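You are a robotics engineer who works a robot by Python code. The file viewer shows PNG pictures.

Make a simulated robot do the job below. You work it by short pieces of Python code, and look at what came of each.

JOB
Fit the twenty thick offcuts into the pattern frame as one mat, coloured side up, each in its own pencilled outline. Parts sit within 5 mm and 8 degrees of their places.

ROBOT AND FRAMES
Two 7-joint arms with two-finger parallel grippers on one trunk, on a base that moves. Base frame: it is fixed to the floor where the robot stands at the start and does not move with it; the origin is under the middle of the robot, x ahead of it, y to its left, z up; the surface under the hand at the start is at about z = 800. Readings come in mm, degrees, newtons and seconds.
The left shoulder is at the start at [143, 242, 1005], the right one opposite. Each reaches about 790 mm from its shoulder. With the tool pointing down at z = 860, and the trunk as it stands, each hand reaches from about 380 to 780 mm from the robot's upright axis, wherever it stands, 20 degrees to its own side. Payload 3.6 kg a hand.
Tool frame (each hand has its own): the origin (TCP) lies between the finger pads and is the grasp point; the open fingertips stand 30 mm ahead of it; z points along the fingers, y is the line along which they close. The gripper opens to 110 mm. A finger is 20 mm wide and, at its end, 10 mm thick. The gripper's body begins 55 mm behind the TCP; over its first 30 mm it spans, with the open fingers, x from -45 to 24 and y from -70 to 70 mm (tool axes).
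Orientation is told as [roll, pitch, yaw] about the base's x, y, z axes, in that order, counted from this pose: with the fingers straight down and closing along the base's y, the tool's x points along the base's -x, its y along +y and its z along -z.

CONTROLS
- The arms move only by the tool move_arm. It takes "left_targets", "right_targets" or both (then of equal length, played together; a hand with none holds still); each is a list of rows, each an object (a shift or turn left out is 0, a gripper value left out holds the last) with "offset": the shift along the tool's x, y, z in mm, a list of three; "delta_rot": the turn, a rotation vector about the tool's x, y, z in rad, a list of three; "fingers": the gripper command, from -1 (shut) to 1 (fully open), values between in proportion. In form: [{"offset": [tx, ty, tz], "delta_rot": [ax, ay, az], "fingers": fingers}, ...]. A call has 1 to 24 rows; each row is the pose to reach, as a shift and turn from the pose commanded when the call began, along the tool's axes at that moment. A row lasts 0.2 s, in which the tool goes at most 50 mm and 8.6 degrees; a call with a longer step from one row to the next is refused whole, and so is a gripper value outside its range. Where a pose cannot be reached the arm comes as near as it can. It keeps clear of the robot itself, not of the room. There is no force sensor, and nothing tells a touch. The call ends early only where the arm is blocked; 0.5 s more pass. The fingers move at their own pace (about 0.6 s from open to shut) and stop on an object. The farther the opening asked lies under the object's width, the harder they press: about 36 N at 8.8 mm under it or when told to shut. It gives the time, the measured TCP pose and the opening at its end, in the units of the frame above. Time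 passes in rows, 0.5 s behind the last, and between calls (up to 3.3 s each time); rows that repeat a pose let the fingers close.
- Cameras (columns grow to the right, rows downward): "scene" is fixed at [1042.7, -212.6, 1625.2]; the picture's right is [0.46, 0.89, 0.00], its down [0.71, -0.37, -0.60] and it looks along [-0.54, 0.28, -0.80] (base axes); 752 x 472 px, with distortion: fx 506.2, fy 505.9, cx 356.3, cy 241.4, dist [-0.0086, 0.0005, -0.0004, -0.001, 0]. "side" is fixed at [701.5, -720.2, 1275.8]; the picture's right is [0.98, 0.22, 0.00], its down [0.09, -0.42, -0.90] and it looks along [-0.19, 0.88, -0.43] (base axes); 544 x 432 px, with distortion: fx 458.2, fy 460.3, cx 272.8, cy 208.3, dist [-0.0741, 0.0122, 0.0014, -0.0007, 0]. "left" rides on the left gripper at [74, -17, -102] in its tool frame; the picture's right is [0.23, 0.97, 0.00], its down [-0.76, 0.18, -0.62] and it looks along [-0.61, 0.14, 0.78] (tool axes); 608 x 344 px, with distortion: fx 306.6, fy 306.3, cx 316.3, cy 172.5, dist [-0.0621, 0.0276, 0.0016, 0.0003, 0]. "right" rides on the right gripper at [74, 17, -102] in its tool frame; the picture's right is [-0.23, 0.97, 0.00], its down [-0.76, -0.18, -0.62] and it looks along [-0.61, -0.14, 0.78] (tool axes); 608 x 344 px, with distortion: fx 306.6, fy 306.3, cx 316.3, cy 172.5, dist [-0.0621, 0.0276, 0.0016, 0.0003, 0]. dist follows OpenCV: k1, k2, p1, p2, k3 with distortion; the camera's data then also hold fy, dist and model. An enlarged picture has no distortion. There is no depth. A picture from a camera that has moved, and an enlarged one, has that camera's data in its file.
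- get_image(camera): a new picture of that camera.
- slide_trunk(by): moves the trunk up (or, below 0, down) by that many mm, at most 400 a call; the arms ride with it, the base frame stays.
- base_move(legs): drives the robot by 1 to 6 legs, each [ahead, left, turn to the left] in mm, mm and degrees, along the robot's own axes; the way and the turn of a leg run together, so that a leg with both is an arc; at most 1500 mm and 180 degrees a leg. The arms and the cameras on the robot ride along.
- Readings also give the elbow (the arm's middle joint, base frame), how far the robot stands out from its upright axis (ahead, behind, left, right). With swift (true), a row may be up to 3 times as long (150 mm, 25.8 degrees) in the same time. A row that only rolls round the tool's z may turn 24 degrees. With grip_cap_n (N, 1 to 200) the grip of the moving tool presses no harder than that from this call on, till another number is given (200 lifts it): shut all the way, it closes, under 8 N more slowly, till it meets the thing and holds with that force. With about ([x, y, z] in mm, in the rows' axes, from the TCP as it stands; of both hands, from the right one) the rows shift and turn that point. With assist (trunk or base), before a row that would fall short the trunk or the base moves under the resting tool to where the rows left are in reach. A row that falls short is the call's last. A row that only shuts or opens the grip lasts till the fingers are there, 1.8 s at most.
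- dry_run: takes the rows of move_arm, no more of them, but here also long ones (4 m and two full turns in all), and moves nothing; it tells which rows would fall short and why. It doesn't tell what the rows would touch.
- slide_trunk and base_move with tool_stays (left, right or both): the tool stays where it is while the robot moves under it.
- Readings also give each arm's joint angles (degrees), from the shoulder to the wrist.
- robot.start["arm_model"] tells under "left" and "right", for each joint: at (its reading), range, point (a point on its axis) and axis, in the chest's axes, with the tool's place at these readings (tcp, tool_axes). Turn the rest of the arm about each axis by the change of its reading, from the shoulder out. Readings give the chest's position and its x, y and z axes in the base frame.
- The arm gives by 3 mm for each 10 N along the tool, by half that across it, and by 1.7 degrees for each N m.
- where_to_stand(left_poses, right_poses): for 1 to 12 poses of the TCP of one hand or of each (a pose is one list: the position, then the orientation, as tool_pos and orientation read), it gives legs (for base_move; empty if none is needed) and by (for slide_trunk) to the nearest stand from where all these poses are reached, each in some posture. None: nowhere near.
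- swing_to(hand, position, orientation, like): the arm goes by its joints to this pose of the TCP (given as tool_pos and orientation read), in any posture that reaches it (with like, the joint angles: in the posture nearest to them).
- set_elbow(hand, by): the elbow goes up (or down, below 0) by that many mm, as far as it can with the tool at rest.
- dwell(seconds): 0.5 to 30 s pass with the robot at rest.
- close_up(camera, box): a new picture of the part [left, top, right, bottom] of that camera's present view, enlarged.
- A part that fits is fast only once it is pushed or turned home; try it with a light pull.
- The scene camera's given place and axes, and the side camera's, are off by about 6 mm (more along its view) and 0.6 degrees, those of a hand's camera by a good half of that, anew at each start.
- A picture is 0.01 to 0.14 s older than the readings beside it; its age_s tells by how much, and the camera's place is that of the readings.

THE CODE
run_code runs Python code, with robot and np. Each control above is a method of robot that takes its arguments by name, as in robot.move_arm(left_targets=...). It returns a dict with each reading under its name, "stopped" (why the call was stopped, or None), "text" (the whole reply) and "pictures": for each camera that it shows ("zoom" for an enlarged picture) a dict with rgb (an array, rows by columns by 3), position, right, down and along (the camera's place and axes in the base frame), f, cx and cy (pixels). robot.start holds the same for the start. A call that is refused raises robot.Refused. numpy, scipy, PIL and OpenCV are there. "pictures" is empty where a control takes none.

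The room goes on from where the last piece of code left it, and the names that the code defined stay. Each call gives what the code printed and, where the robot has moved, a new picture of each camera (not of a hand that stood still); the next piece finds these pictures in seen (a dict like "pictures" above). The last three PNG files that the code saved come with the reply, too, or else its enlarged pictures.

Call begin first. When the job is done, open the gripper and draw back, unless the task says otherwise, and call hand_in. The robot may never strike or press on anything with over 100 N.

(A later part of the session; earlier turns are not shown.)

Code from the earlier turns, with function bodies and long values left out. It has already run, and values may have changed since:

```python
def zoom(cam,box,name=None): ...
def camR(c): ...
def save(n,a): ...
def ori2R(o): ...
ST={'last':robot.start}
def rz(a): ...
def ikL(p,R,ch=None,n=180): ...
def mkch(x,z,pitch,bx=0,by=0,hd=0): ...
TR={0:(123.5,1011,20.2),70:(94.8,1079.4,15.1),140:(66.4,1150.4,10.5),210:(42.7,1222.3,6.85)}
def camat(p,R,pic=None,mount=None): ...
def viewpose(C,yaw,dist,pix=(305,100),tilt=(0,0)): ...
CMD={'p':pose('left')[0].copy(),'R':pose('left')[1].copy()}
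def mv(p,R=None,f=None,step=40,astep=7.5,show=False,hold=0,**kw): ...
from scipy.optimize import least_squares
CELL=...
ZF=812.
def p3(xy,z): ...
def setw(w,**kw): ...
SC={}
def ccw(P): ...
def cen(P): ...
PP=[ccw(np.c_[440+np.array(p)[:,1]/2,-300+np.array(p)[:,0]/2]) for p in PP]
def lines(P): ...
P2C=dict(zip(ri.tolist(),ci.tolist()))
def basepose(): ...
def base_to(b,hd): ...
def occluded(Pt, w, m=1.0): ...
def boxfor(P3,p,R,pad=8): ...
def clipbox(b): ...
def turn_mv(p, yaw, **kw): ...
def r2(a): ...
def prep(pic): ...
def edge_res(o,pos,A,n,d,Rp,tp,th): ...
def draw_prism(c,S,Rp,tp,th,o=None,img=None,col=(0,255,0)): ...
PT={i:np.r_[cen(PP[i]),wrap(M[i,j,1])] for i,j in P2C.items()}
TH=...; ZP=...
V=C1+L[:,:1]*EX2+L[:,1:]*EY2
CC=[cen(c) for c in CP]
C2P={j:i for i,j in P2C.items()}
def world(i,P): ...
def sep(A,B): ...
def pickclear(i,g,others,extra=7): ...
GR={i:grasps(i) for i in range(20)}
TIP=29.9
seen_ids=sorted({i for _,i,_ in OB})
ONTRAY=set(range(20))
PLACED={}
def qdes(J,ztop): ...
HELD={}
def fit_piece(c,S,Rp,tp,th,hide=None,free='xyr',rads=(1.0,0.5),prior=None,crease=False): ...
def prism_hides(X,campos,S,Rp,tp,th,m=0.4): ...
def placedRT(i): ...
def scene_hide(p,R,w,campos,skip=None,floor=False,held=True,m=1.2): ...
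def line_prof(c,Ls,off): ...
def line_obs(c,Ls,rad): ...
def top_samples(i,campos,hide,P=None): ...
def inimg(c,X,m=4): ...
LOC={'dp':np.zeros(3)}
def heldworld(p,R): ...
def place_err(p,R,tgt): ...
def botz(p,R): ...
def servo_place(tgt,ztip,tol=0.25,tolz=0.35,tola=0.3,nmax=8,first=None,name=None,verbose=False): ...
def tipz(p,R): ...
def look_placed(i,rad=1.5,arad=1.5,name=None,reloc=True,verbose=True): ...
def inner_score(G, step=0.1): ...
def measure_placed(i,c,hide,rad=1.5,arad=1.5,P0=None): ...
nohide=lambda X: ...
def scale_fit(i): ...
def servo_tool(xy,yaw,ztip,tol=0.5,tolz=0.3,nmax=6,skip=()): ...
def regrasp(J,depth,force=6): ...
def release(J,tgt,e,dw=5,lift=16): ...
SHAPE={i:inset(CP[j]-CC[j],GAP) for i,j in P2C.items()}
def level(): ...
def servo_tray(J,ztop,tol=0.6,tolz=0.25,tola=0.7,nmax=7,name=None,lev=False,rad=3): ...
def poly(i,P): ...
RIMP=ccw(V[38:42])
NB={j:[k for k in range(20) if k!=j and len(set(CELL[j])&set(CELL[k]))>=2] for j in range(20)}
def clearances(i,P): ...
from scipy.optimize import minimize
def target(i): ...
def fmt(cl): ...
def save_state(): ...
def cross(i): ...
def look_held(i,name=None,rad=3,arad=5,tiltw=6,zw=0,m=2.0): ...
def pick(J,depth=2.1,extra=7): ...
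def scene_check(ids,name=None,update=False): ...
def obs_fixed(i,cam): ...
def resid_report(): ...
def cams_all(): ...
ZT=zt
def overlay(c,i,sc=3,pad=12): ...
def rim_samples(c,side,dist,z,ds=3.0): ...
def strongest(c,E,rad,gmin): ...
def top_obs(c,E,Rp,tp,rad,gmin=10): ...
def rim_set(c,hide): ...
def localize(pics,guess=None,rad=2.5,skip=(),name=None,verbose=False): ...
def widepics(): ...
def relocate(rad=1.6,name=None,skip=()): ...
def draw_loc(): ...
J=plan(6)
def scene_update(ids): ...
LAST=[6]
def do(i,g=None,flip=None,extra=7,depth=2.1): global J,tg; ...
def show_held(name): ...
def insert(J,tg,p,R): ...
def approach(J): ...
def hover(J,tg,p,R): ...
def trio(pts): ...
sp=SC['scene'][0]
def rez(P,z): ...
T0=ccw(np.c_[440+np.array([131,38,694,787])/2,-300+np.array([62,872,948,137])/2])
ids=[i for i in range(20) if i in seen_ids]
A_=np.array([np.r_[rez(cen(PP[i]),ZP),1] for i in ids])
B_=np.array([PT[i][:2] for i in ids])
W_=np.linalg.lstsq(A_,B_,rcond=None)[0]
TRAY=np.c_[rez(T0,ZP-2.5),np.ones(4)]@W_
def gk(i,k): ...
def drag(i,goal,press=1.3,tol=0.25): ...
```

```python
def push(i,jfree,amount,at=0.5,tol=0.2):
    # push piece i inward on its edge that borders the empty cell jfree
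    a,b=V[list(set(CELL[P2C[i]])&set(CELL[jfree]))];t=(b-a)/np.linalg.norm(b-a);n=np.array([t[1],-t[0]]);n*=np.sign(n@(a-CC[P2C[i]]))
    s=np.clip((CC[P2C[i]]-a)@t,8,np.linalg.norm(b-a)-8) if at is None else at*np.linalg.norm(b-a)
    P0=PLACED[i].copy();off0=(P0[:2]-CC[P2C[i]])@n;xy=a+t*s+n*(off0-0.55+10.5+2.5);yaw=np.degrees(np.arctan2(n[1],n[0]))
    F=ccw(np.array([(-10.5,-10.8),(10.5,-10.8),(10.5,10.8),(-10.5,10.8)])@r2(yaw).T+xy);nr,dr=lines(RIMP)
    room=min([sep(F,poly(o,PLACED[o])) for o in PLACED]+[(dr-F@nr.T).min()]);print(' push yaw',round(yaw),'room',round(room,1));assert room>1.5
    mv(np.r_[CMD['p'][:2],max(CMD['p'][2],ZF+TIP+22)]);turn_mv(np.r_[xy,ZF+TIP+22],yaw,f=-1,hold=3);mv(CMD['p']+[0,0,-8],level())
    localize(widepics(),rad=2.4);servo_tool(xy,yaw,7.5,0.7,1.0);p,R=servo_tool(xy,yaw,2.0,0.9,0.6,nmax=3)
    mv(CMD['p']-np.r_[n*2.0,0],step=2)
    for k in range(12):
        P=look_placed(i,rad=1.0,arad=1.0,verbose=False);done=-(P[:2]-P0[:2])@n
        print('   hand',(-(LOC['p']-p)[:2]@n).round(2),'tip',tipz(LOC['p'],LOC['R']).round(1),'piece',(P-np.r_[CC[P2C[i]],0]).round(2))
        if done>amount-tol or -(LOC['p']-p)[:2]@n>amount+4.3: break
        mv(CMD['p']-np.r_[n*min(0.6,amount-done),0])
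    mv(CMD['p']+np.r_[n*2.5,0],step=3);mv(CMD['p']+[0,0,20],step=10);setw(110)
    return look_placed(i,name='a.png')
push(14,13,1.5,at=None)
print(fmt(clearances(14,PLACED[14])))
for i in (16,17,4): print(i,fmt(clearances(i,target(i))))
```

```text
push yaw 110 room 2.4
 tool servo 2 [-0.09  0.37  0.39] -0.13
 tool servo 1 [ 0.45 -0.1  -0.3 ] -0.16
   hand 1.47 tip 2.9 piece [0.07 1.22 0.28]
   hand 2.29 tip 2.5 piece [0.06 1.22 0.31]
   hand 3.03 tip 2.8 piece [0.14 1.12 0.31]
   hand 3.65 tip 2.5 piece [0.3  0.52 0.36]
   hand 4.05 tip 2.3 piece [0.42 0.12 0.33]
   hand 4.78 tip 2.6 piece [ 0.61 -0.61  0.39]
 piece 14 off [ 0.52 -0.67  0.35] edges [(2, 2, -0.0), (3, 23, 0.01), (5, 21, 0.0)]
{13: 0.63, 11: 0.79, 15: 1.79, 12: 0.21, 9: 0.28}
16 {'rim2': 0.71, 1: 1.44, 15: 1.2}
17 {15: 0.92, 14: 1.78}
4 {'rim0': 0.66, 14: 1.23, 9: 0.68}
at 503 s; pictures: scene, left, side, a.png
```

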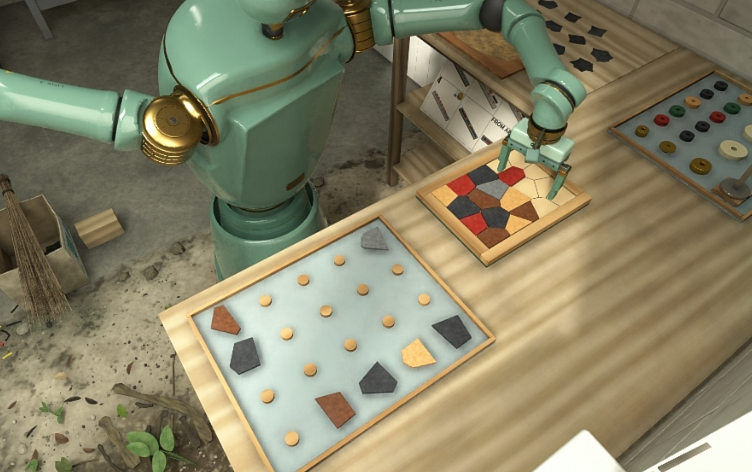

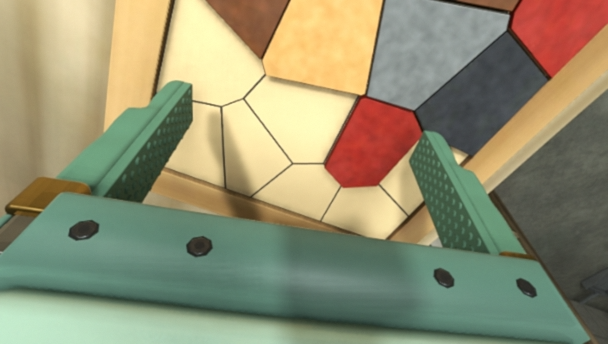

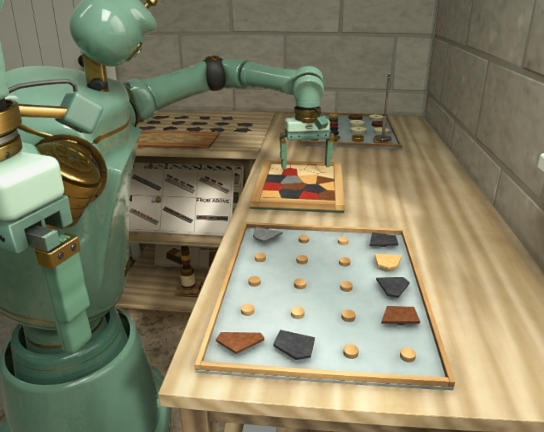

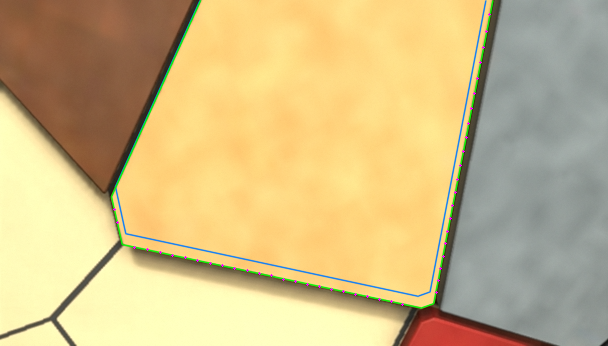

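```python
do(16,gk(16,1),extra=6);do(17,gk(17,1))
```

```text
PICK 16 cell 3 k 1 w 55.5 clear [38.   1.5]
 tray servo 3 [ 0.01 -0.24 -0.06] -0.24 n 87 0.014 tilt [-0.18  0.14] z read 0.12
 tray servo 1 [-0.57  0.07 -0.  ] -0.2 n 87 0.015 tilt [-0.18  0.14] z read -0.03
 expect [ 2.01 -4.05 27.82]
 held t [ 2.03 -3.44 27.65] tilt [ 0.15 -0.16] ang -163.29 n 66 0.017 w 55.1
 scene 14 off [ 0.53 -0.46  0.33] diff [ 0.    0.35 -0.04] 0.99 
 scene 13 off [ 0.42 -0.07  0.17] diff [-0.03 -0.05 -0.07] 0.87 
 scene 11 off [0.3  0.22 0.23] diff [ 0.   -0.    0.01] 0.99 
 scene 15 off [0.22 0.22 0.05] diff [-0.09  0.17 -0.05] 0.99 
 scene 12 off [ 0.18  0.11 -0.01] diff [ 0.   -0.01 -0.01] 0.87 
 scene 9 off [ 0.01  0.42 -0.37] diff [-0.77  0.23  0.53] 0.65 UNSURE
 held t [ 2.28 -2.71 27.66] tilt [ 0.15 -0.16] ang -163.25 n 54 0.02 w 55.1
Traceback (most recent call last):
  File "code61", line 2, in <module>
    do(16,gk(16,1),extra=6);do(17,gk(17,1))
    ~~^^^^^^^^^^^^^^^^^^^^^
  File "code50", line 17, in do
    tg,p,R,e=approach(J);insert(J,tg,p,R);LAST.append(i);save_state()
             ~~~~~~~~^^^
  File "code54", line 9, in approach
    if np.abs(tq-t0).max()>0.35 or len(o['k'])<25: show_held('a.png');raise RuntimeError('moved in the hand?')
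                                                                      ^^^^^^^^^^^^^^^^^^^^^^^^^^^^^^^^^^^^^^^^
RuntimeError: moved in the hand?
at 529 s; pictures: scene, right, left, side, b.png, a.png
```

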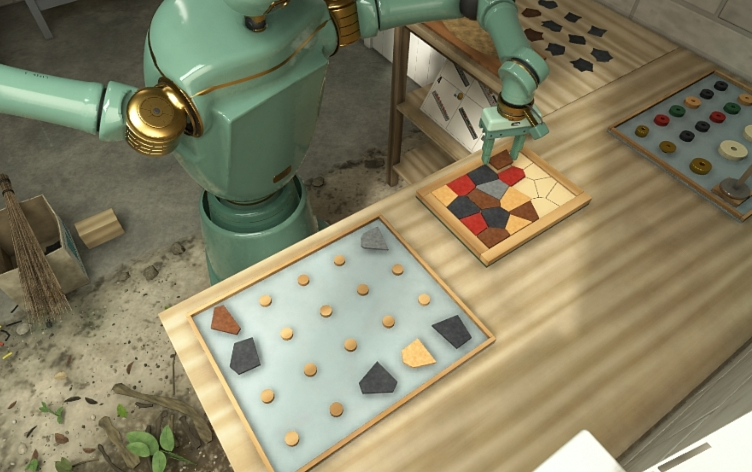

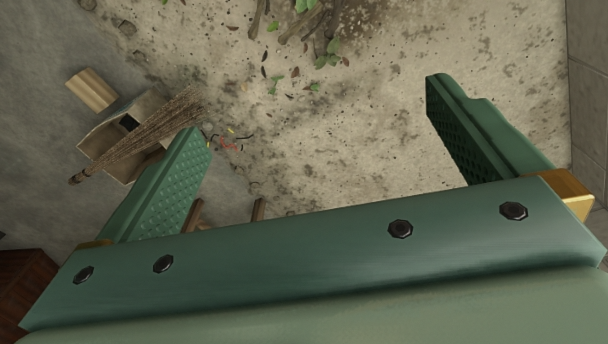

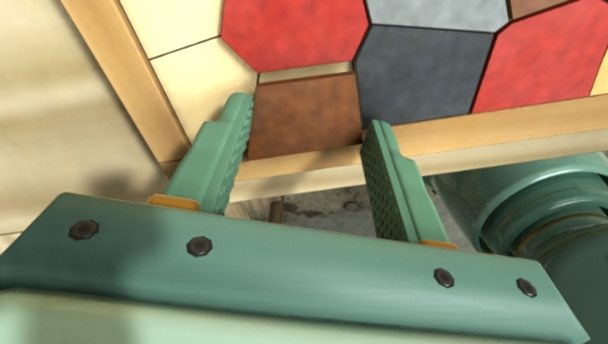

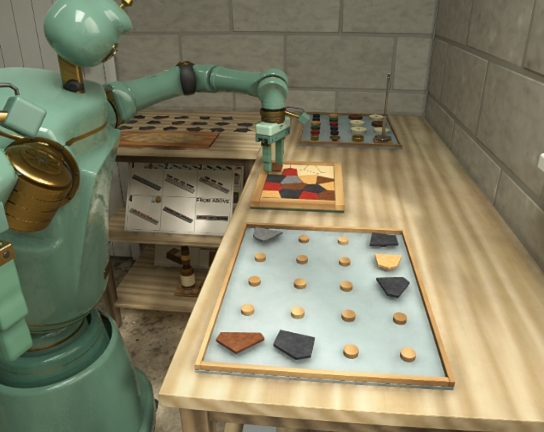

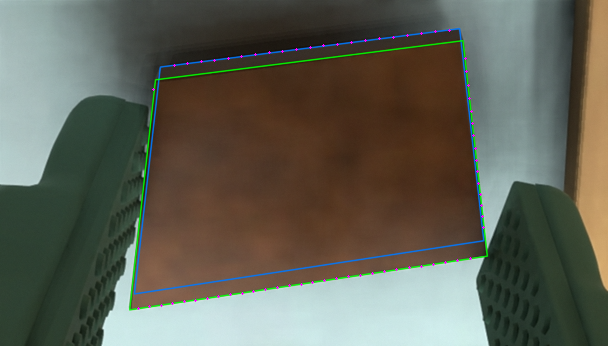

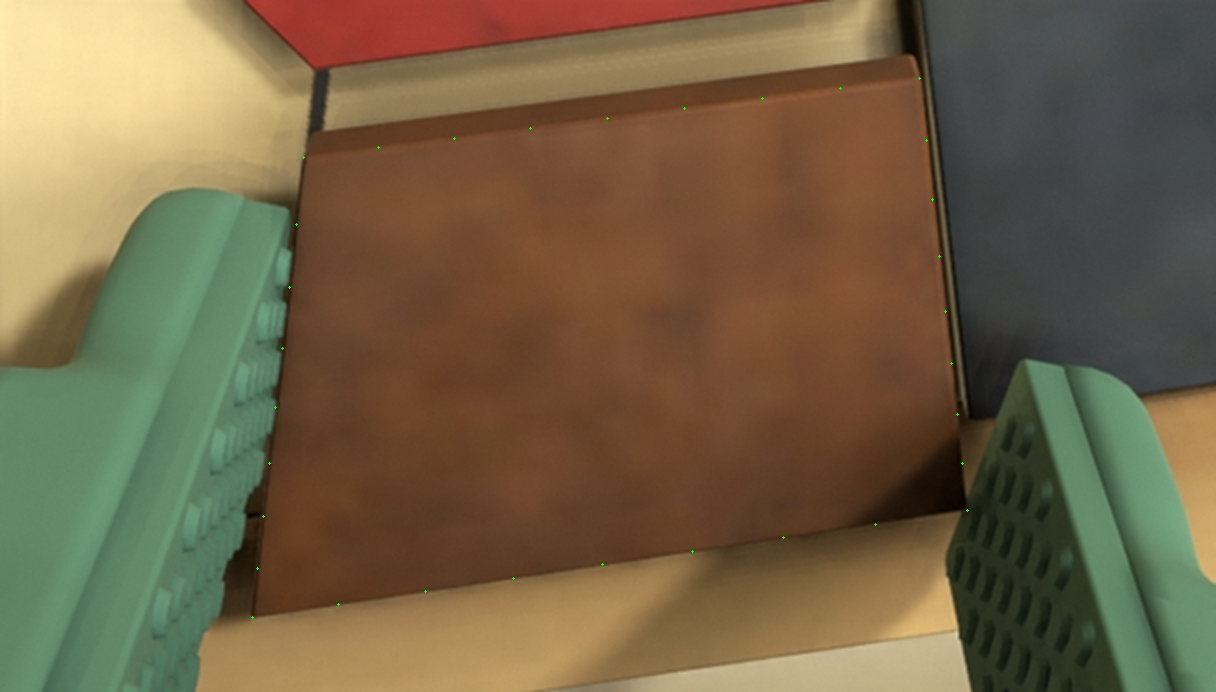

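```python
def approach(J):
    i=J['i'];mv(np.r_[CMD['p'][:2],905],step=25)
    base_to(J['b2'],J['h2'])
    turn_mv(np.r_[J['pl'][:2],895],J['y2'],step=30)
    t0=HELD['t'].copy();Rq,tq,o=look_held(i,rad=0,tiltw=30,zw=40)
    if abs(tq[0]-t0[0])>0.35 or abs(tq[1]-t0[1])>0.8 or len(o['k'])<25: show_held('a.png');raise RuntimeError('moved in the hand?')
    mv(np.r_[J['pl'][:2],ZF+TIP+16],step=20)
    mv(CMD['p']+[0,0,-2],level())
    return approach2(J)
def approach2(J):
    i=J['i'];p,R=localize(widepics(),rad=2.4,verbose=True)
    tg=target(i);print(' target',(tg-np.r_[CC[J['j']],0]).round(2),fmt(clearances(i,tg)))
    return hover(J,tg,p,R)
tg,p,R,e=approach2(J);insert(J,tg,p,R);LAST.append(16);save_state()
do(17,gk(17,1))
```

```text
loc lines 21/0.01 edges 179/0.07 rim 17/0.43 sd [0.07 0.09 0.15] vs read [ 0.6 -0.7  0.7]
 target [0.15 0.05 0.  ] {'rim2': 0.7, 1: 1.44, 15: 1.16}
 servo 4 err [0.1  0.27 0.04] tip 8.41 bottom 6.05 tooltilt [0.44 0.12] lines 20/0.00 edges 186/0.09 rim 20/0.03 sd [0.06 0.09 0.11] vs read [-0.2 -0.7  0.3]
 servo 2 err [ 0.04 -0.35  0.04] tip 5.65 bottom 3.3 tooltilt [0.45 0.14] lines 20/0.01 edges 166/0.09 rim 20/0.04 sd [0.06 0.09 0.12] vs read [ 0.7  0.  -0.4]
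 at rest moved [ 0.03 -0.06  0.01]
 held t [ 2.08 -3.29 27.65] tilt [ 0.16 -0.16] ang -163.23 n 64 0.024 w 55.1
 clear {'rim2': 0.71, 1: 1.71, 15: 1.15} slip [ 0.04  0.14 -0.  ]
 hand moved at opening [ 0.75 -0.04 -0.18]
 piece 16 off [0.62 0.25 0.01] edges [(0, 20, -0.09), (1, 19, -0.08), (2, 29, -0.06), (3, 17, -0.05)]
 landed vs predicted [ 0.48 -0.08  0.04] in tool [ 0.49 -0.06]
PICK 17 cell 13 k 1 w 53.7 clear [33.6 12.4]
 tray servo 2 [-0.25 -0.07  0.58] -0.05 n 86 0.03 tilt [-0.18  0.08] z read 1.3
 tray servo 4 [-0.3  -0.05  0.07] -0.07 n 86 0.037 tilt [-0.18  0.08] z read 0.08
 expect [-0.28 -6.35 27.71]
 held t [-0.5  -6.79 27.68] tilt [-0.09  0.28] ang -152.47 n 68 0.03 w 53.5
 scene 16 off [0.62 0.25 0.01] diff [ 0.22  0.12 -0.11] 0.49 UNSURE
 scene 1 off [ 0.78 -0.26  0.18] diff [-0.33  0.24 -1.35] 0.23 UNSURE
 scene 15 off [0.18 0.26 0.05] diff [-0.06  0.06  0.01] 0.96 
 held t [-0.51 -6.8  27.68] tilt [-0.1   0.29] ang -152.48 n 68 0.027 w 53.5
 loc lines 82/0.01 edges 423/0.10 rim 21/0.09 sd [0.04 0.05 0.06] vs read [ 0.8  0.1 -0.9]
 target [0.09 0.04 0.05] {15: 0.97, 14: 1.59}
 servo 2 err [-0.28 -0.11 -0.19] tip 7.97 bottom 5.36 tooltilt [ 0.08 -0.12] lines 54/0.01 edges 398/0.10 rim 21/0.09 sd [0.04 0.06 0.08] vs read [-0.1 -0.6 -0.5]
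 servo 4 err [-0.3  -0.22 -0.17] tip 5.22 bottom 2.61 tooltilt [ 0.08 -0.12] lines 53/0.01 edges 393/0.11 rim 21/0.14 sd [0.04 0.05 0.08] vs read [ 1.5 -1.8 -0.5]
 at rest moved [ 0.07 -0.11  0.11]
 held t [-0.56 -6.78 27.68] tilt [-0.09  0.29] ang -152.73 n 59 0.051 w 53.5
 clear {15: 1.29, 14: 1.64} slip [-0.06  0.01  0.  ]
 hand moved at opening [-0.42  0.43  0.44]
 piece 17 off [0.4  0.06 0.3 ] edges [(1, 23, -0.02), (2, 8, 0.17), (3, 23, -0.04)]
 landed vs predicted [-0.06 -0.09  0.08] in tool [-0.02  0.11]
at 561 s; pictures: scene, right, left, side, b.png, c.png, a.png
```

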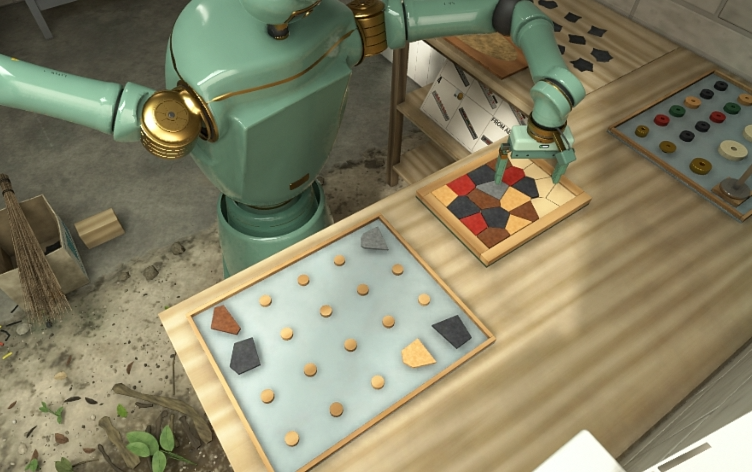

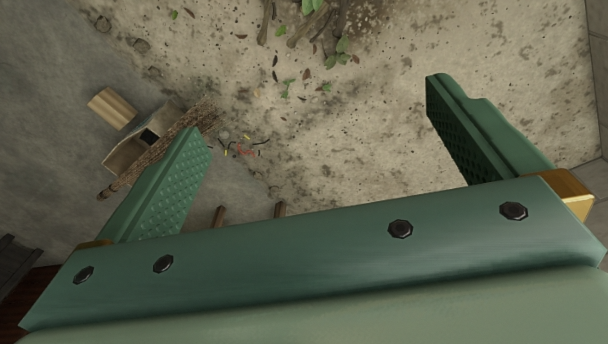

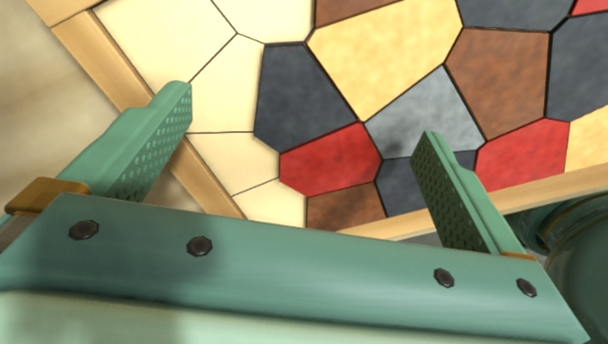

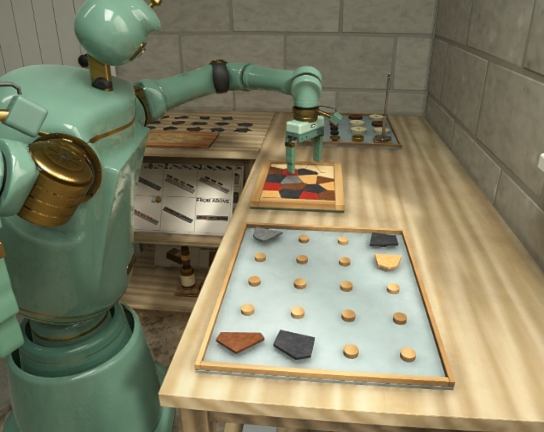

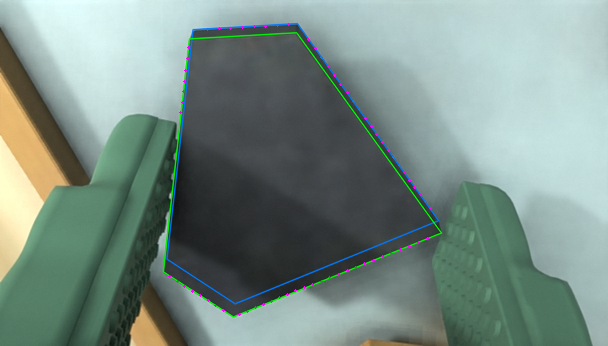

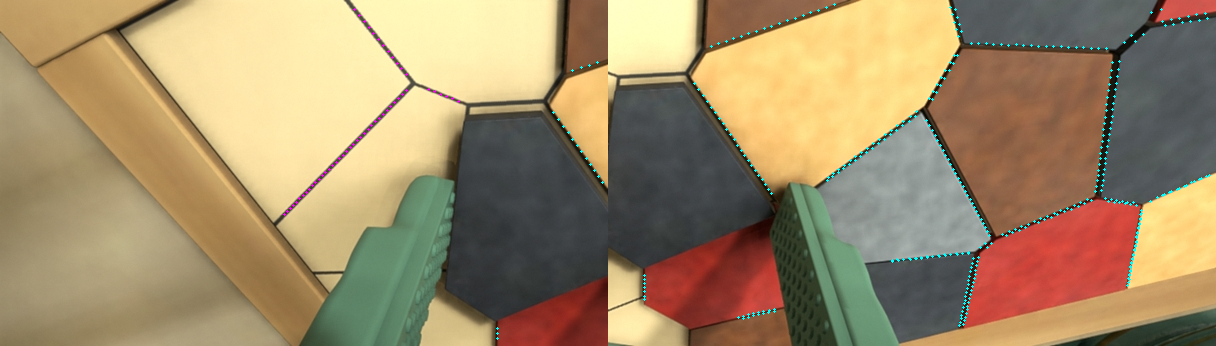

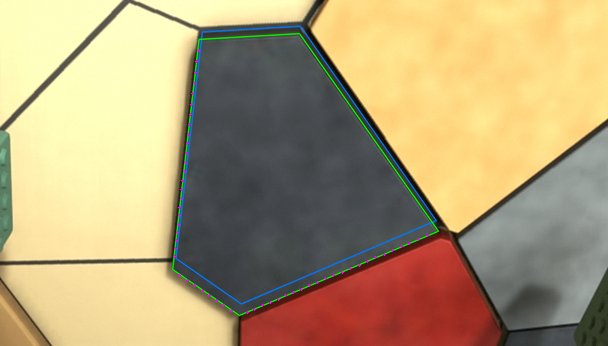

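```python
def survey_placed(ids,views,name=None):
    OB=[]
    for C,yaw,dist in views:
        p,R=viewpose(np.r_[C,ZF],yaw,dist);mv(np.r_[CMD['p'][:2],max(CMD['p'][2],885)]);turn_mv(p,yaw,f=1)
        p,R=localize(widepics(),rad=2.4,skip=ids,verbose=True)
        for i in ids:
            b=clipbox(boxfor(p3(world(i,PLACED[i]),ZF+ZT),p,R,8))
            if b[2]-b[0]<20 or b[3]-b[1]<20: continue
            c=camat(p,R,zoom('left',[float(x) for x in b]));prep(c);OB.append((i,c,(lambda p,R:lambda X:occluded((X-p)@R,110,1.5))(p,R)))
    ims=[]
    for i in ids:
        P=PLACED[i].copy();nd=lines(SHAPE[i]);mine=[o for o in OB if o[0]==i]
        for rd in (0.9,0.55,0.4):
            obs=[]
            for _,c,hide in mine:
                E,Rp,tp=top_samples(i,c['position'],hide,P)
                if len(E): E=E[inimg(c,E[:,2:5]@Rp.T+tp)&(np.abs(E[:,8])<1.1)]
                if len(E): obs.append((c,top_obs(c,E,Rp,tp,rd,8)))
            f=lambda x:np.concatenate([edge_res(o,c['position'],camR(c),*nd,rz(np.radians(P[2]+x[2])),np.r_[P[:2]+x[:2],ZF+ZT],TH)*np.where(o['fac']<0,1,0.5) for c,o in obs]+[x*0.1])
            s=least_squares(f,np.zeros(3),loss='cauchy',f_scale=0.12);P=P+s.x
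        print(i,'off',(P-np.r_[CC[P2C[i]],0]).round(2),'change',(P-PLACED[i]).round(2),len(s.fun),np.median(np.abs(s.fun)).round(2));PLACED[i]=P
        c=mine[0][1];ims.append(draw_prism(c,SHAPE[i],*placedRT(i),0.01))
    if name:
        while len(ims)%2: ims.append(ims[0]*0)
        save(name,np.vstack([np.hstack(ims[k:k+2]) for k in range(0,len(ims),2)]))
survey_placed([9,14,17,15,16],[([545,455],95,235),([545,455],180,235),([520,460],25,235)],'a.png')
for i in (4,5,18,0,19): print(i,(target(i)-np.r_[CC[P2C[i]],0]).round(2),fmt(clearances(i,target(i))))
```

```text
loc lines 164/0.01 edges 61/0.13 rim 81/0.10 sd [0.14 0.12 0.12] vs read [ 0.  -1.  -0.3]
 loc lines 143/0.01 edges 355/0.15 rim 40/0.16 sd [0.08 0.08 0.1 ] vs read [ 0.6 -1.5 -2. ]
 loc lines 155/0.02 edges 227/0.13 rim 81/0.10 sd [0.09 0.13 0.12] vs read [ 0.3 -0.9 -0.9]
9 off [-0.78  0.37  0.19] change [-0.79 -0.06  0.56] 110 0.06
14 off [ 0.46 -0.59  0.4 ] change [-0.07 -0.12  0.08] 183 0.05
17 off [0.42 0.22 0.26] change [ 0.02  0.16 -0.04] 204 0.06
15 off [0.11 0.22 0.16] change [-0.07 -0.04  0.11] 167 0.06
16 off [0.5  0.31 0.03] change [-0.12  0.07  0.03] 135 0.06
4 [-0.02  0.05  0.  ] {'rim0': 0.56, 14: 1.21, 17: 0.67, 9: 0.96}
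5 [0.19 0.01 0.  ] {'rim1': 0.56, 'rim2': 0.74, 16: 0.72, 15: 0.83}
18 [ 0.04 -0.06  0.  ] {'rim1': 0.61, 15: 0.8, 17: 1.05}
0 [ 0.12 -0.08  0.26] {'rim1': 0.62, 17: 0.72}
19 [-0.17 -0.21  0.  ] {'rim0': 0.74, 'rim1': 0.74}
at 572 s; pictures: scene, left, side, a.png
```

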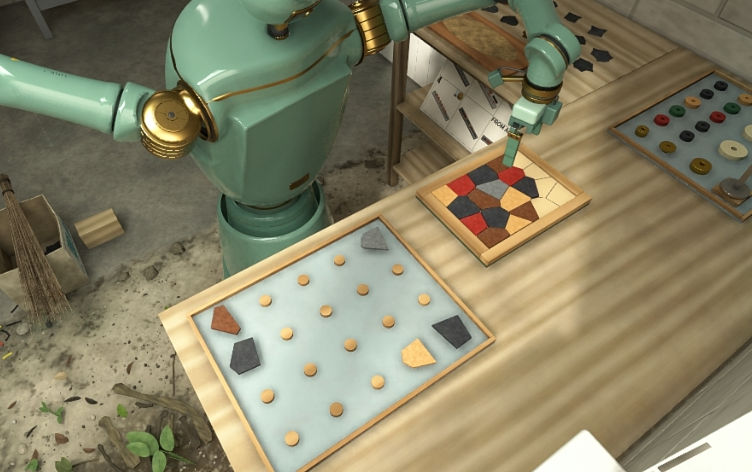

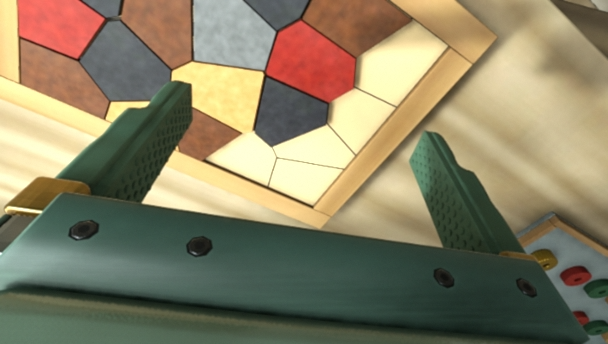

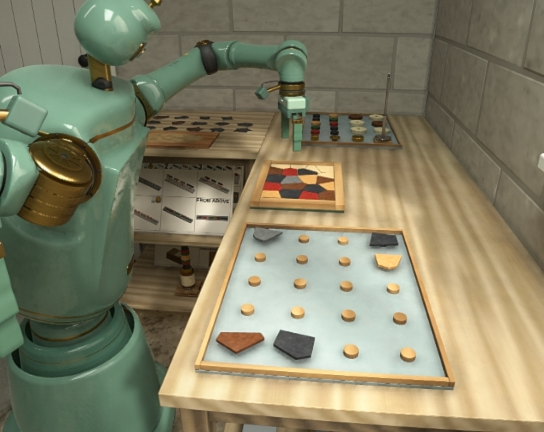

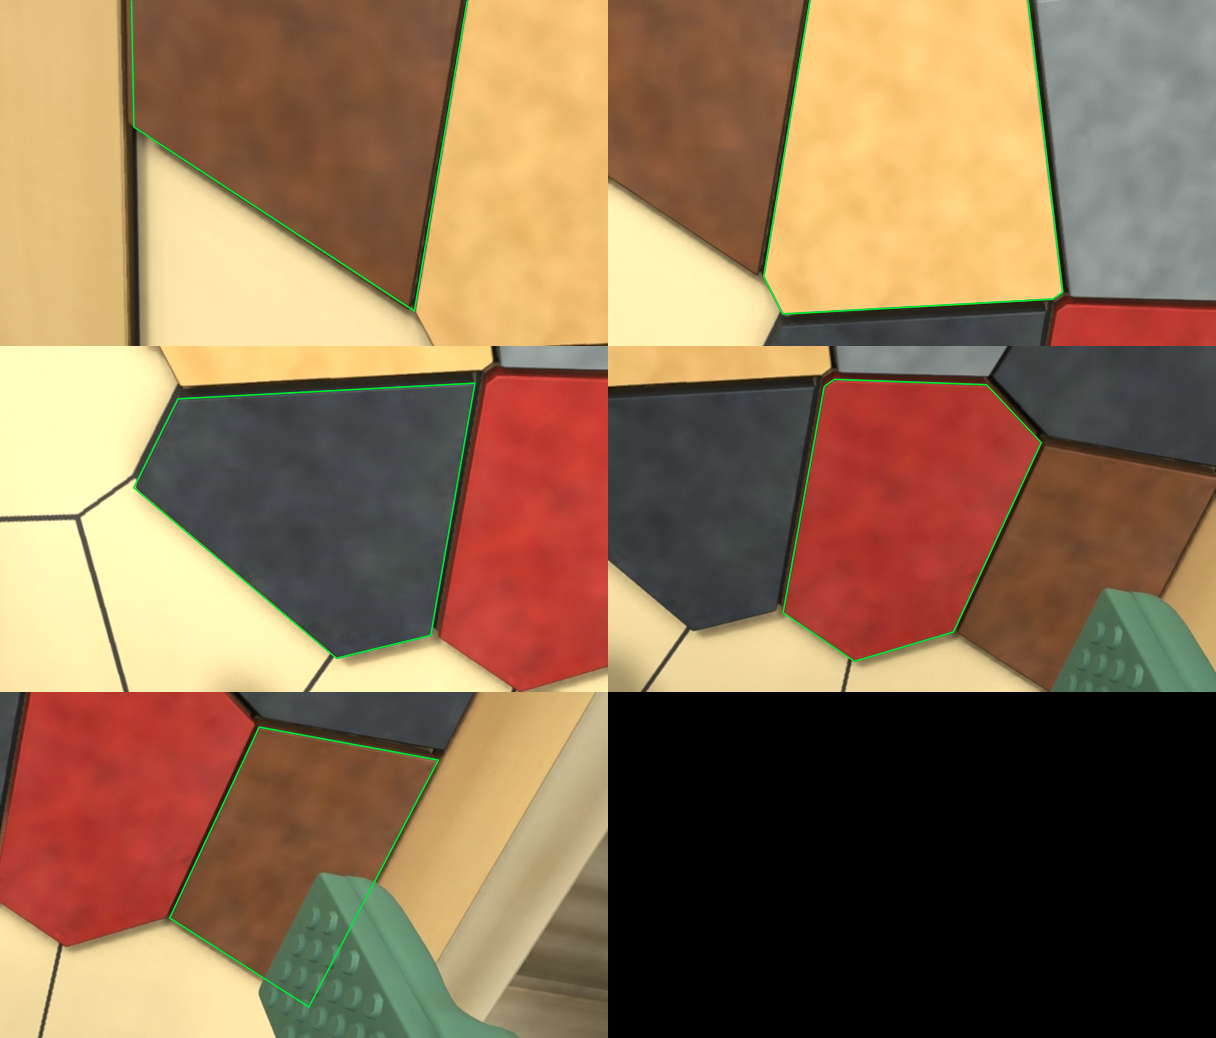

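```python
PLACED[9]=np.r_[CC[17]+[0.01,0.42],-0.37]
for i in (16,15,17): print(i,fmt(clearances(i,PLACED[i])))
push(16,4,0.9);push(15,9,0.6);push(17,14,0.9)
for i in (16,15,17): print(i,fmt(clearances(i,PLACED[i])))
for i in (4,5,18,0,19): print(i,(target(i)-np.r_[CC[P2C[i]],0]).round(2),fmt(clearances(i,target(i))))
```

```text
16 {'rim2': 1.06, 1: 1.67, 15: 0.65}
15 {1: 1.24, 16: 0.65, 11: 1.13, 14: 1.88, 17: 1.37}
17 {15: 1.37, 14: 1.79}
 push yaw 73 room 2.5
 tool servo 2 [-0.03  0.39  0.47] 0.08
 tool servo 1 [-0.65  0.22 -0.09] 0.05
   hand 1.28 tip 2.3 piece [ 0.44  0.57 -0.18]
   hand 1.91 tip 2.0 piece [ 0.49  0.53 -0.29]
   hand 2.62 tip 2.3 piece [ 0.48  0.52 -0.26]
   hand 2.66 tip 2.4 piece [ 0.43  0.5  -0.11]
   hand 3.49 tip 2.1 piece [ 0.28 -0.19  0.18]
   hand 4.26 tip 2.4 piece [ 0.08 -0.92  0.23]
 piece 16 off [ 0.07 -1.27  0.26] edges [(0, 16, -0.04), (1, 19, -0.01), (2, 22, -0.01)]
 push yaw 70 room 1.7
 tool servo 2 [-0.39  0.05 -0.3 ] 0.17
 tool servo 1 [ 0.44 -0.38  0.27] 0.17
   hand 1.87 tip 2.1 piece [ 0.12  0.21 -0.07]
   hand 2.62 tip 1.7 piece [ 0.12  0.23 -0.07]
   hand 3.42 tip 2.1 piece [-0.03 -0.33 -0.11]
 piece 15 off [-0.06 -0.23 -0.19] edges [(1, 18, -0.09), (2, 9, 0.07), (3, 9, -0.03), (4, 13, -0.07)]
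 push yaw 62 room 2.4
 tool servo 1 [ 0.11  0.48 -0.16] 0.04
 tool servo 1 [-0.55 -0.18  0.5 ] 0.15
   hand 2.32 tip 2.0 piece [0.32 0.25 0.15]
   hand 2.95 tip 1.6 piece [0.32 0.25 0.2 ]
   hand 3.87 tip 2.1 piece [ 0.09 -0.29  0.25]
   hand 3.78 tip 2.0 piece [ 0.07 -0.25  0.25]
   hand 4.4 tip 1.5 piece [-0.15 -0.8  -0.  ]
 piece 17 off [-0.22 -0.74  0.  ] edges [(0, 8, 0.3), (1, 23, -0.01), (2, 8, 0.23), (3, 17, 0.01)]
16 {'rim2': 0.33, 1: 0.18, 15: 0.84}
15 {1: 0.69, 16: 0.84, 11: 0.64, 14: 1.77, 17: 0.77}
17 {15: 0.77, 14: 1.01}
4 [-0.09  0.2   0.  ] {'rim0': 0.62, 14: 1.25, 17: 1.04, 9: 0.68}
5 [ 0.18 -0.12  0.  ] {'rim1': 0.69, 'rim2': 0.71, 16: 2.17, 15: 1.02}
18 [ 0.03 -0.14  0.  ] {'rim1': 0.7, 15: 1.17, 17: 1.46}
0 [ 0.03 -0.18  0.  ] {'rim1': 0.73, 17: 1.71}
19 [-0.17 -0.21  0.  ] {'rim0': 0.74, 'rim1': 0.74}
at 611 s; pictures: scene, left, side, a.png
```

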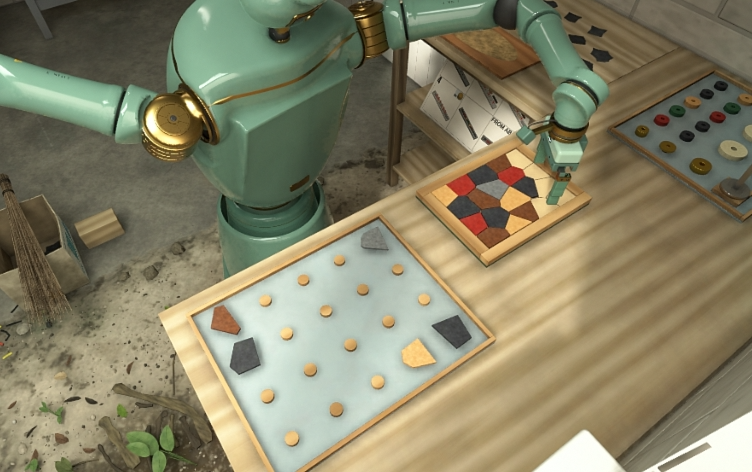

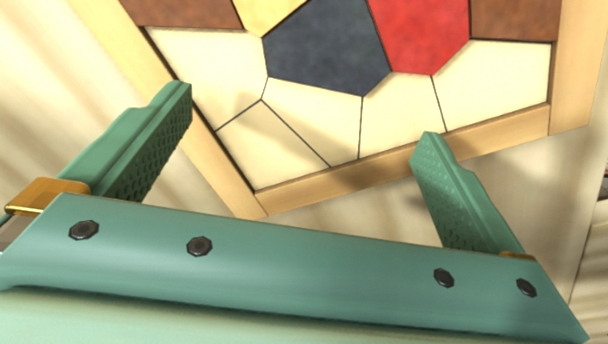

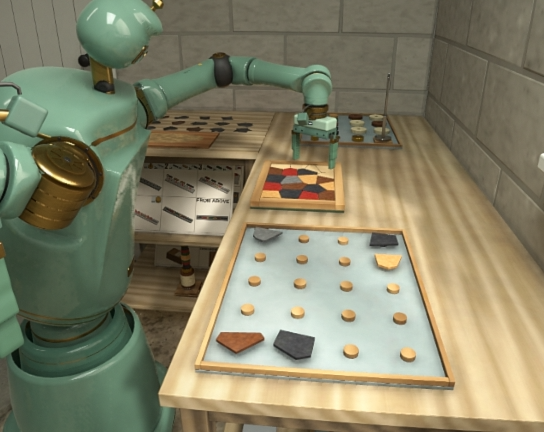

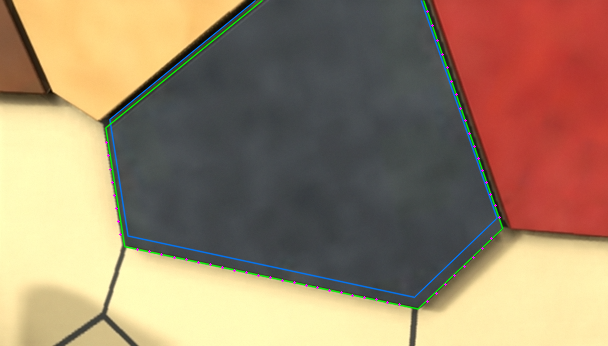

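```python
def target(i):
    P0=np.r_[CC[P2C[i]],0];empty=[poly(C2P[j],np.r_[CC[j],0]) for j in NB[P2C[i]] if C2P[j] not in PLACED]
    f=lambda x:sum(np.exp(-c/0.4) for c in clearances(i,P0+x).values())+0.5*sum(np.exp(-sep(poly(i,P0+x),E)/0.4) for E in empty)+0.15*(x[0]**2+x[1]**2+0.3*x[2]**2)
    x=minimize(f,np.zeros(3),method='Powell').x;return P0+x
LAST.append(17)
do(4,gk(4,0));do(5,gk(5,2),extra=6)
```

```text
PICK 4 cell 18 k 0 w 48.1 clear [99.  11.2]
 tray servo 1 [-0.45 -0.05  0.25] 0.12 n 84 0.022 tilt [ 0.1  -0.02] z read 0.34
 tray servo 2 [-0.02  0.4   0.02] 0.19 n 83 0.042 tilt [ 0.08 -0.11] z read 0.23
 expect [-3.55 -4.66 27.76]
 held t [-3.73 -4.34 27.84] tilt [0.18 0.21] ang -96.0 n 61 0.023 w 47.9
 scene 17 off [-0.2  -0.72  0.02] diff [0.03 0.05 0.03] 1.00 
 scene 15 off [-0.   -0.21 -0.1 ] diff [0.1  0.04 0.14] 1.00 
 scene 14 off [ 0.52 -0.46  0.35] diff [ 0.09  0.2  -0.09] 1.00 
 held t [-3.68 -4.44 27.84] tilt [0.18 0.21] ang -95.85 n 61 0.055 w 47.9
 loc lines 12/0.02 edges 340/0.06 rim 0/0.00 sd [0.07 0.08 0.13] vs read [-0.5 -1.4  0.2]
 target [-0.06  0.29  0.  ] {'rim0': 0.58, 14: 1.2, 17: 1.03, 9: 0.77}
 servo 5 err [ 0.13 -0.04 -0.13] tip 8.61 bottom 6.0 tooltilt [-0.18 -0.26] lines 14/0.02 edges 329/0.07 rim 0/0.00 sd [0.07 0.08 0.13] vs read [ 0.7 -0.2  0.5]
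 servo 3 err [-0.25  0.16 -0.15] tip 5.64 bottom 2.98 tooltilt [-0.14 -0.11] lines 17/0.02 edges 316/0.07 rim 0/0.00 sd [0.06 0.1  0.13] vs read [-0.3 -1.   0.2]
 at rest moved [-0.   -0.07 -0.15]
 held t [-3.56 -4.36 27.84] tilt [0.19 0.21] ang -95.69 n 58 0.07 w 47.9
 clear {'rim0': 0.33, 14: 1.19, 17: 1.3, 9: 0.56} slip [ 0.17 -0.02 -0.  ]
 hand moved at opening [ 0.06  0.74 -0.05]
 piece 4 off [ 0.3  -0.25  0.14] edges [(0, 29, -0.01), (1, 16, -0.1), (2, 5, -0.13), (3, 8, 0.13), (5, 22, -0.04)]
 landed vs predicted [ 0.15 -0.27  0.04] in tool [ 0.29 -0.11]
PICK 5 cell 4 k 2 w 48.7 clear [48.2  1. ]
 tray servo 1 [-0.54  0.    0.07] 0.11 n 89 0.04 tilt [ 0.1  -0.01] z read -0.13
 tray servo 3 [-0.07  0.2   0.01] 0.08 n 89 0.057 tilt [-0.06  0.31] z read -0.33
 expect [-7.05 -3.19 27.81]
 held t [-6.22 -3.01 27.95] tilt [-0.24 -0.3 ] ang 173.83 n 63 0.035 w 48.4
 scene 4 off [ 0.42 -0.24  0.14] diff [0.19 0.02 0.01] 0.89 
 scene 14 off [ 0.62 -0.42  0.33] diff [ 0.17  0.07 -0.03] 1.00 
 scene 17 off [-0.19 -0.71  0.03] diff [0.02 0.02 0.02] 0.99 
 scene 9 off [ 0.01  0.42 -0.37] diff [-0.77  0.2   0.54] 0.67 UNSURE
 held t [-6.21 -3.01 27.96] tilt [-0.26 -0.3 ] ang 173.81 n 63 0.061 w 48.4
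 loc lines 4/0.03 edges 352/0.09 rim 0/0.00 sd [0.1  0.15 0.25] vs read [ 0.3 -0.8 -0.4]
 target [ 0.27 -0.25  0.  ] {'rim1': 0.83, 'rim2': 0.79, 16: 2.07, 15: 0.89}
 servo 1 err [-0.03  0.32  0.11] tip 8.43 bottom 5.55 tooltilt [0.06 0.22] lines 0/0.00 edges 295/0.08 rim 0/0.00 sd [0.11 0.16 0.27] vs read [0.9 1.1 0. ]
 servo 3 err [ 0.08 -0.3   0.11] tip 5.35 bottom 2.49 tooltilt [0.07 0.25] lines 0/0.00 edges 293/0.08 rim 0/0.00 sd [0.11 0.16 0.26] vs read [ 1.  -1.  -0.2]
 at rest moved [-0.   -0.07 -0.04]
 held t [-6.2  -2.86 27.95] tilt [-0.24 -0.3 ] ang 173.94 n 62 0.03 w 48.4
 clear {'rim1': 0.54, 'rim2': 0.72, 16: 2.23, 15: 1.13} slip [0.02 0.16 0.  ]
 hand moved at opening [0.36 0.17 0.31]
 piece 5 off [0.94 0.15 0.14] edges [(1, 17, -0.06), (2, 25, -0.03), (3, 8, -0.29), (4, 20, -0.06)]
 landed vs predicted [0.75 0.17 0.24] in tool [ 0.77 -0.09]
at 665 s; pictures: scene, right, left, side, b.png, c.png, a.png
```

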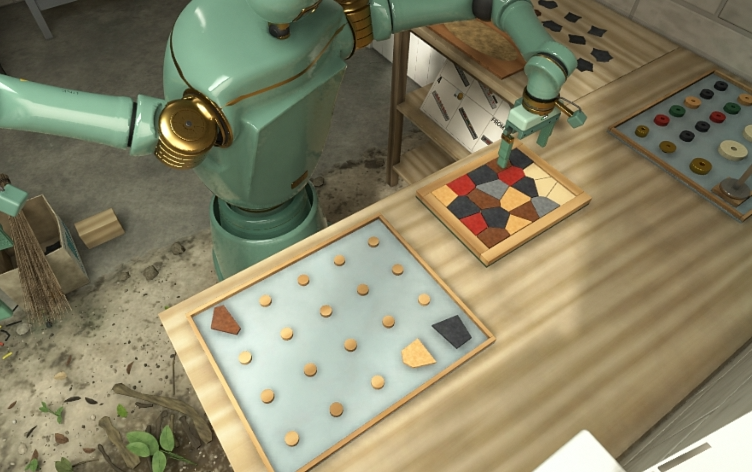

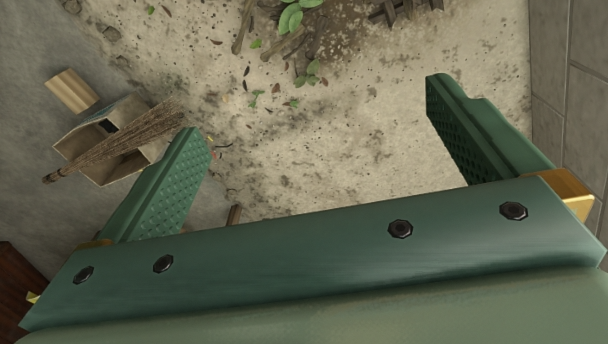

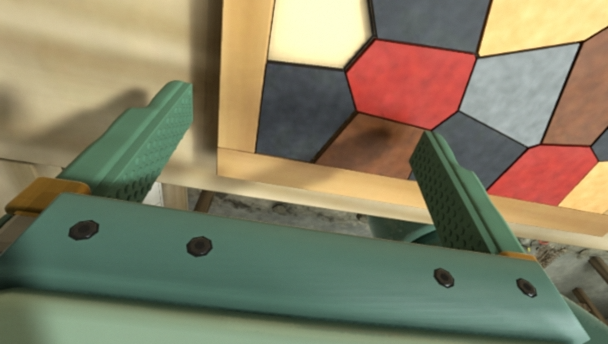

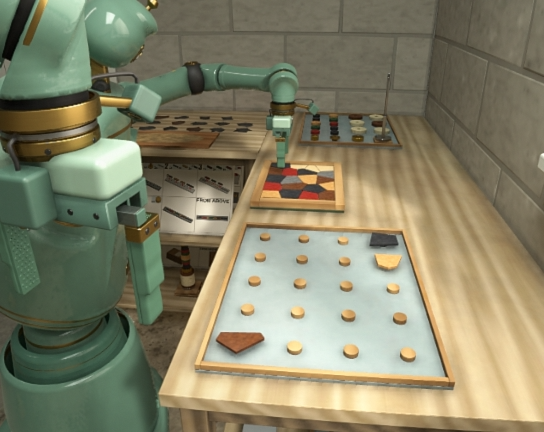

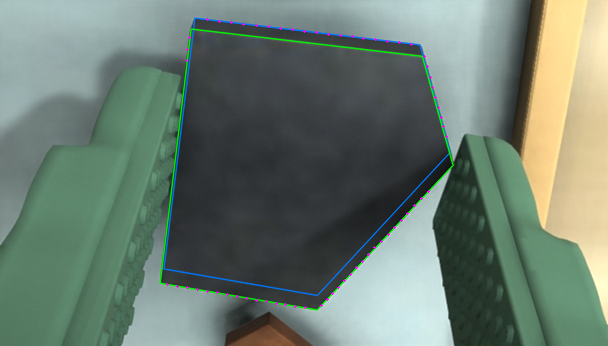

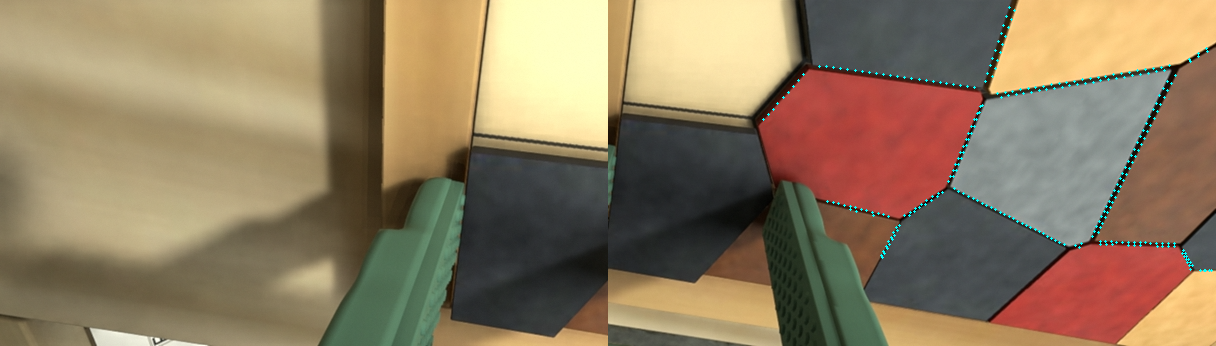

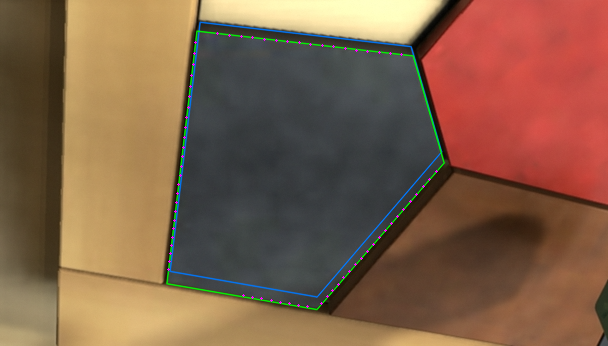

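```python
print(basepose(),fmt(clearances(5,PLACED[5])))
def q_for(xy,yaw):
    Q,E=ikL(np.r_[xy,ZF+TIP+5],ori2R([0,0,yaw]));q=np.array(ST['last']['left_joint angles']);return Q[np.abs(Q[:,:6]-q[:6]).sum(1).argmin()].round()
a_,b_=V[7],V[28];t_=(b_-a_)/np.linalg.norm(b_-a_);print(np.degrees(np.arctan2(-t_[0],t_[1])),q_for((a_+b_)/2+[13,2],np.degrees(np.arctan2(-t_[0],t_[1]))))
mv(np.r_[CMD['p'][:2],905]);base_to((-20,60),5)
print(q_for((a_+b_)/2+[13,2],np.degrees(np.arctan2(-t_[0],t_[1]))))
for b,hd in [((40,60),10),((60,80),0),((60,-20),30),((30,-40),30)]:
    Q,E=ikL(np.r_[(a_+b_)/2+[13,2],855],ori2R([0,0,np.degrees(np.arctan2(-t_[0],t_[1]))]),mkch(*TR[0],*b,hd));g=(Q[:,5]>0)&(Q[:,4]<0)&(Q[:,2]<0);Q=Q[g];print(b,hd,Q[np.abs(Q[:,2]+95).argmin()].round())
```

```text
(array([39.02496668, -6.08122814]), np.float64(24.6274713609718)) {'rim1': 0.45, 'rim2': 1.45, 16: 2.7, 15: 0.78}
11.932618929825708 [ 117.   43.  -96.   83. -119.  109.  172.]
[ 120.   66.  -98.   97. -121.  111. -178.]
(40, 60) 10 [ 121.   67.  -96.  107. -122.  113. -176.]
(60, 80) 0 [ 134.   88. -106.  120. -125.  118. -175.]
(60, -20) 30 [ 117.   37.  -94.   79. -121.  111.  168.]
(30, -40) 30 [ 117.   31.  -94.   65. -121.  112.  160.]
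at 668 s; pictures: scene, right, left, side
```

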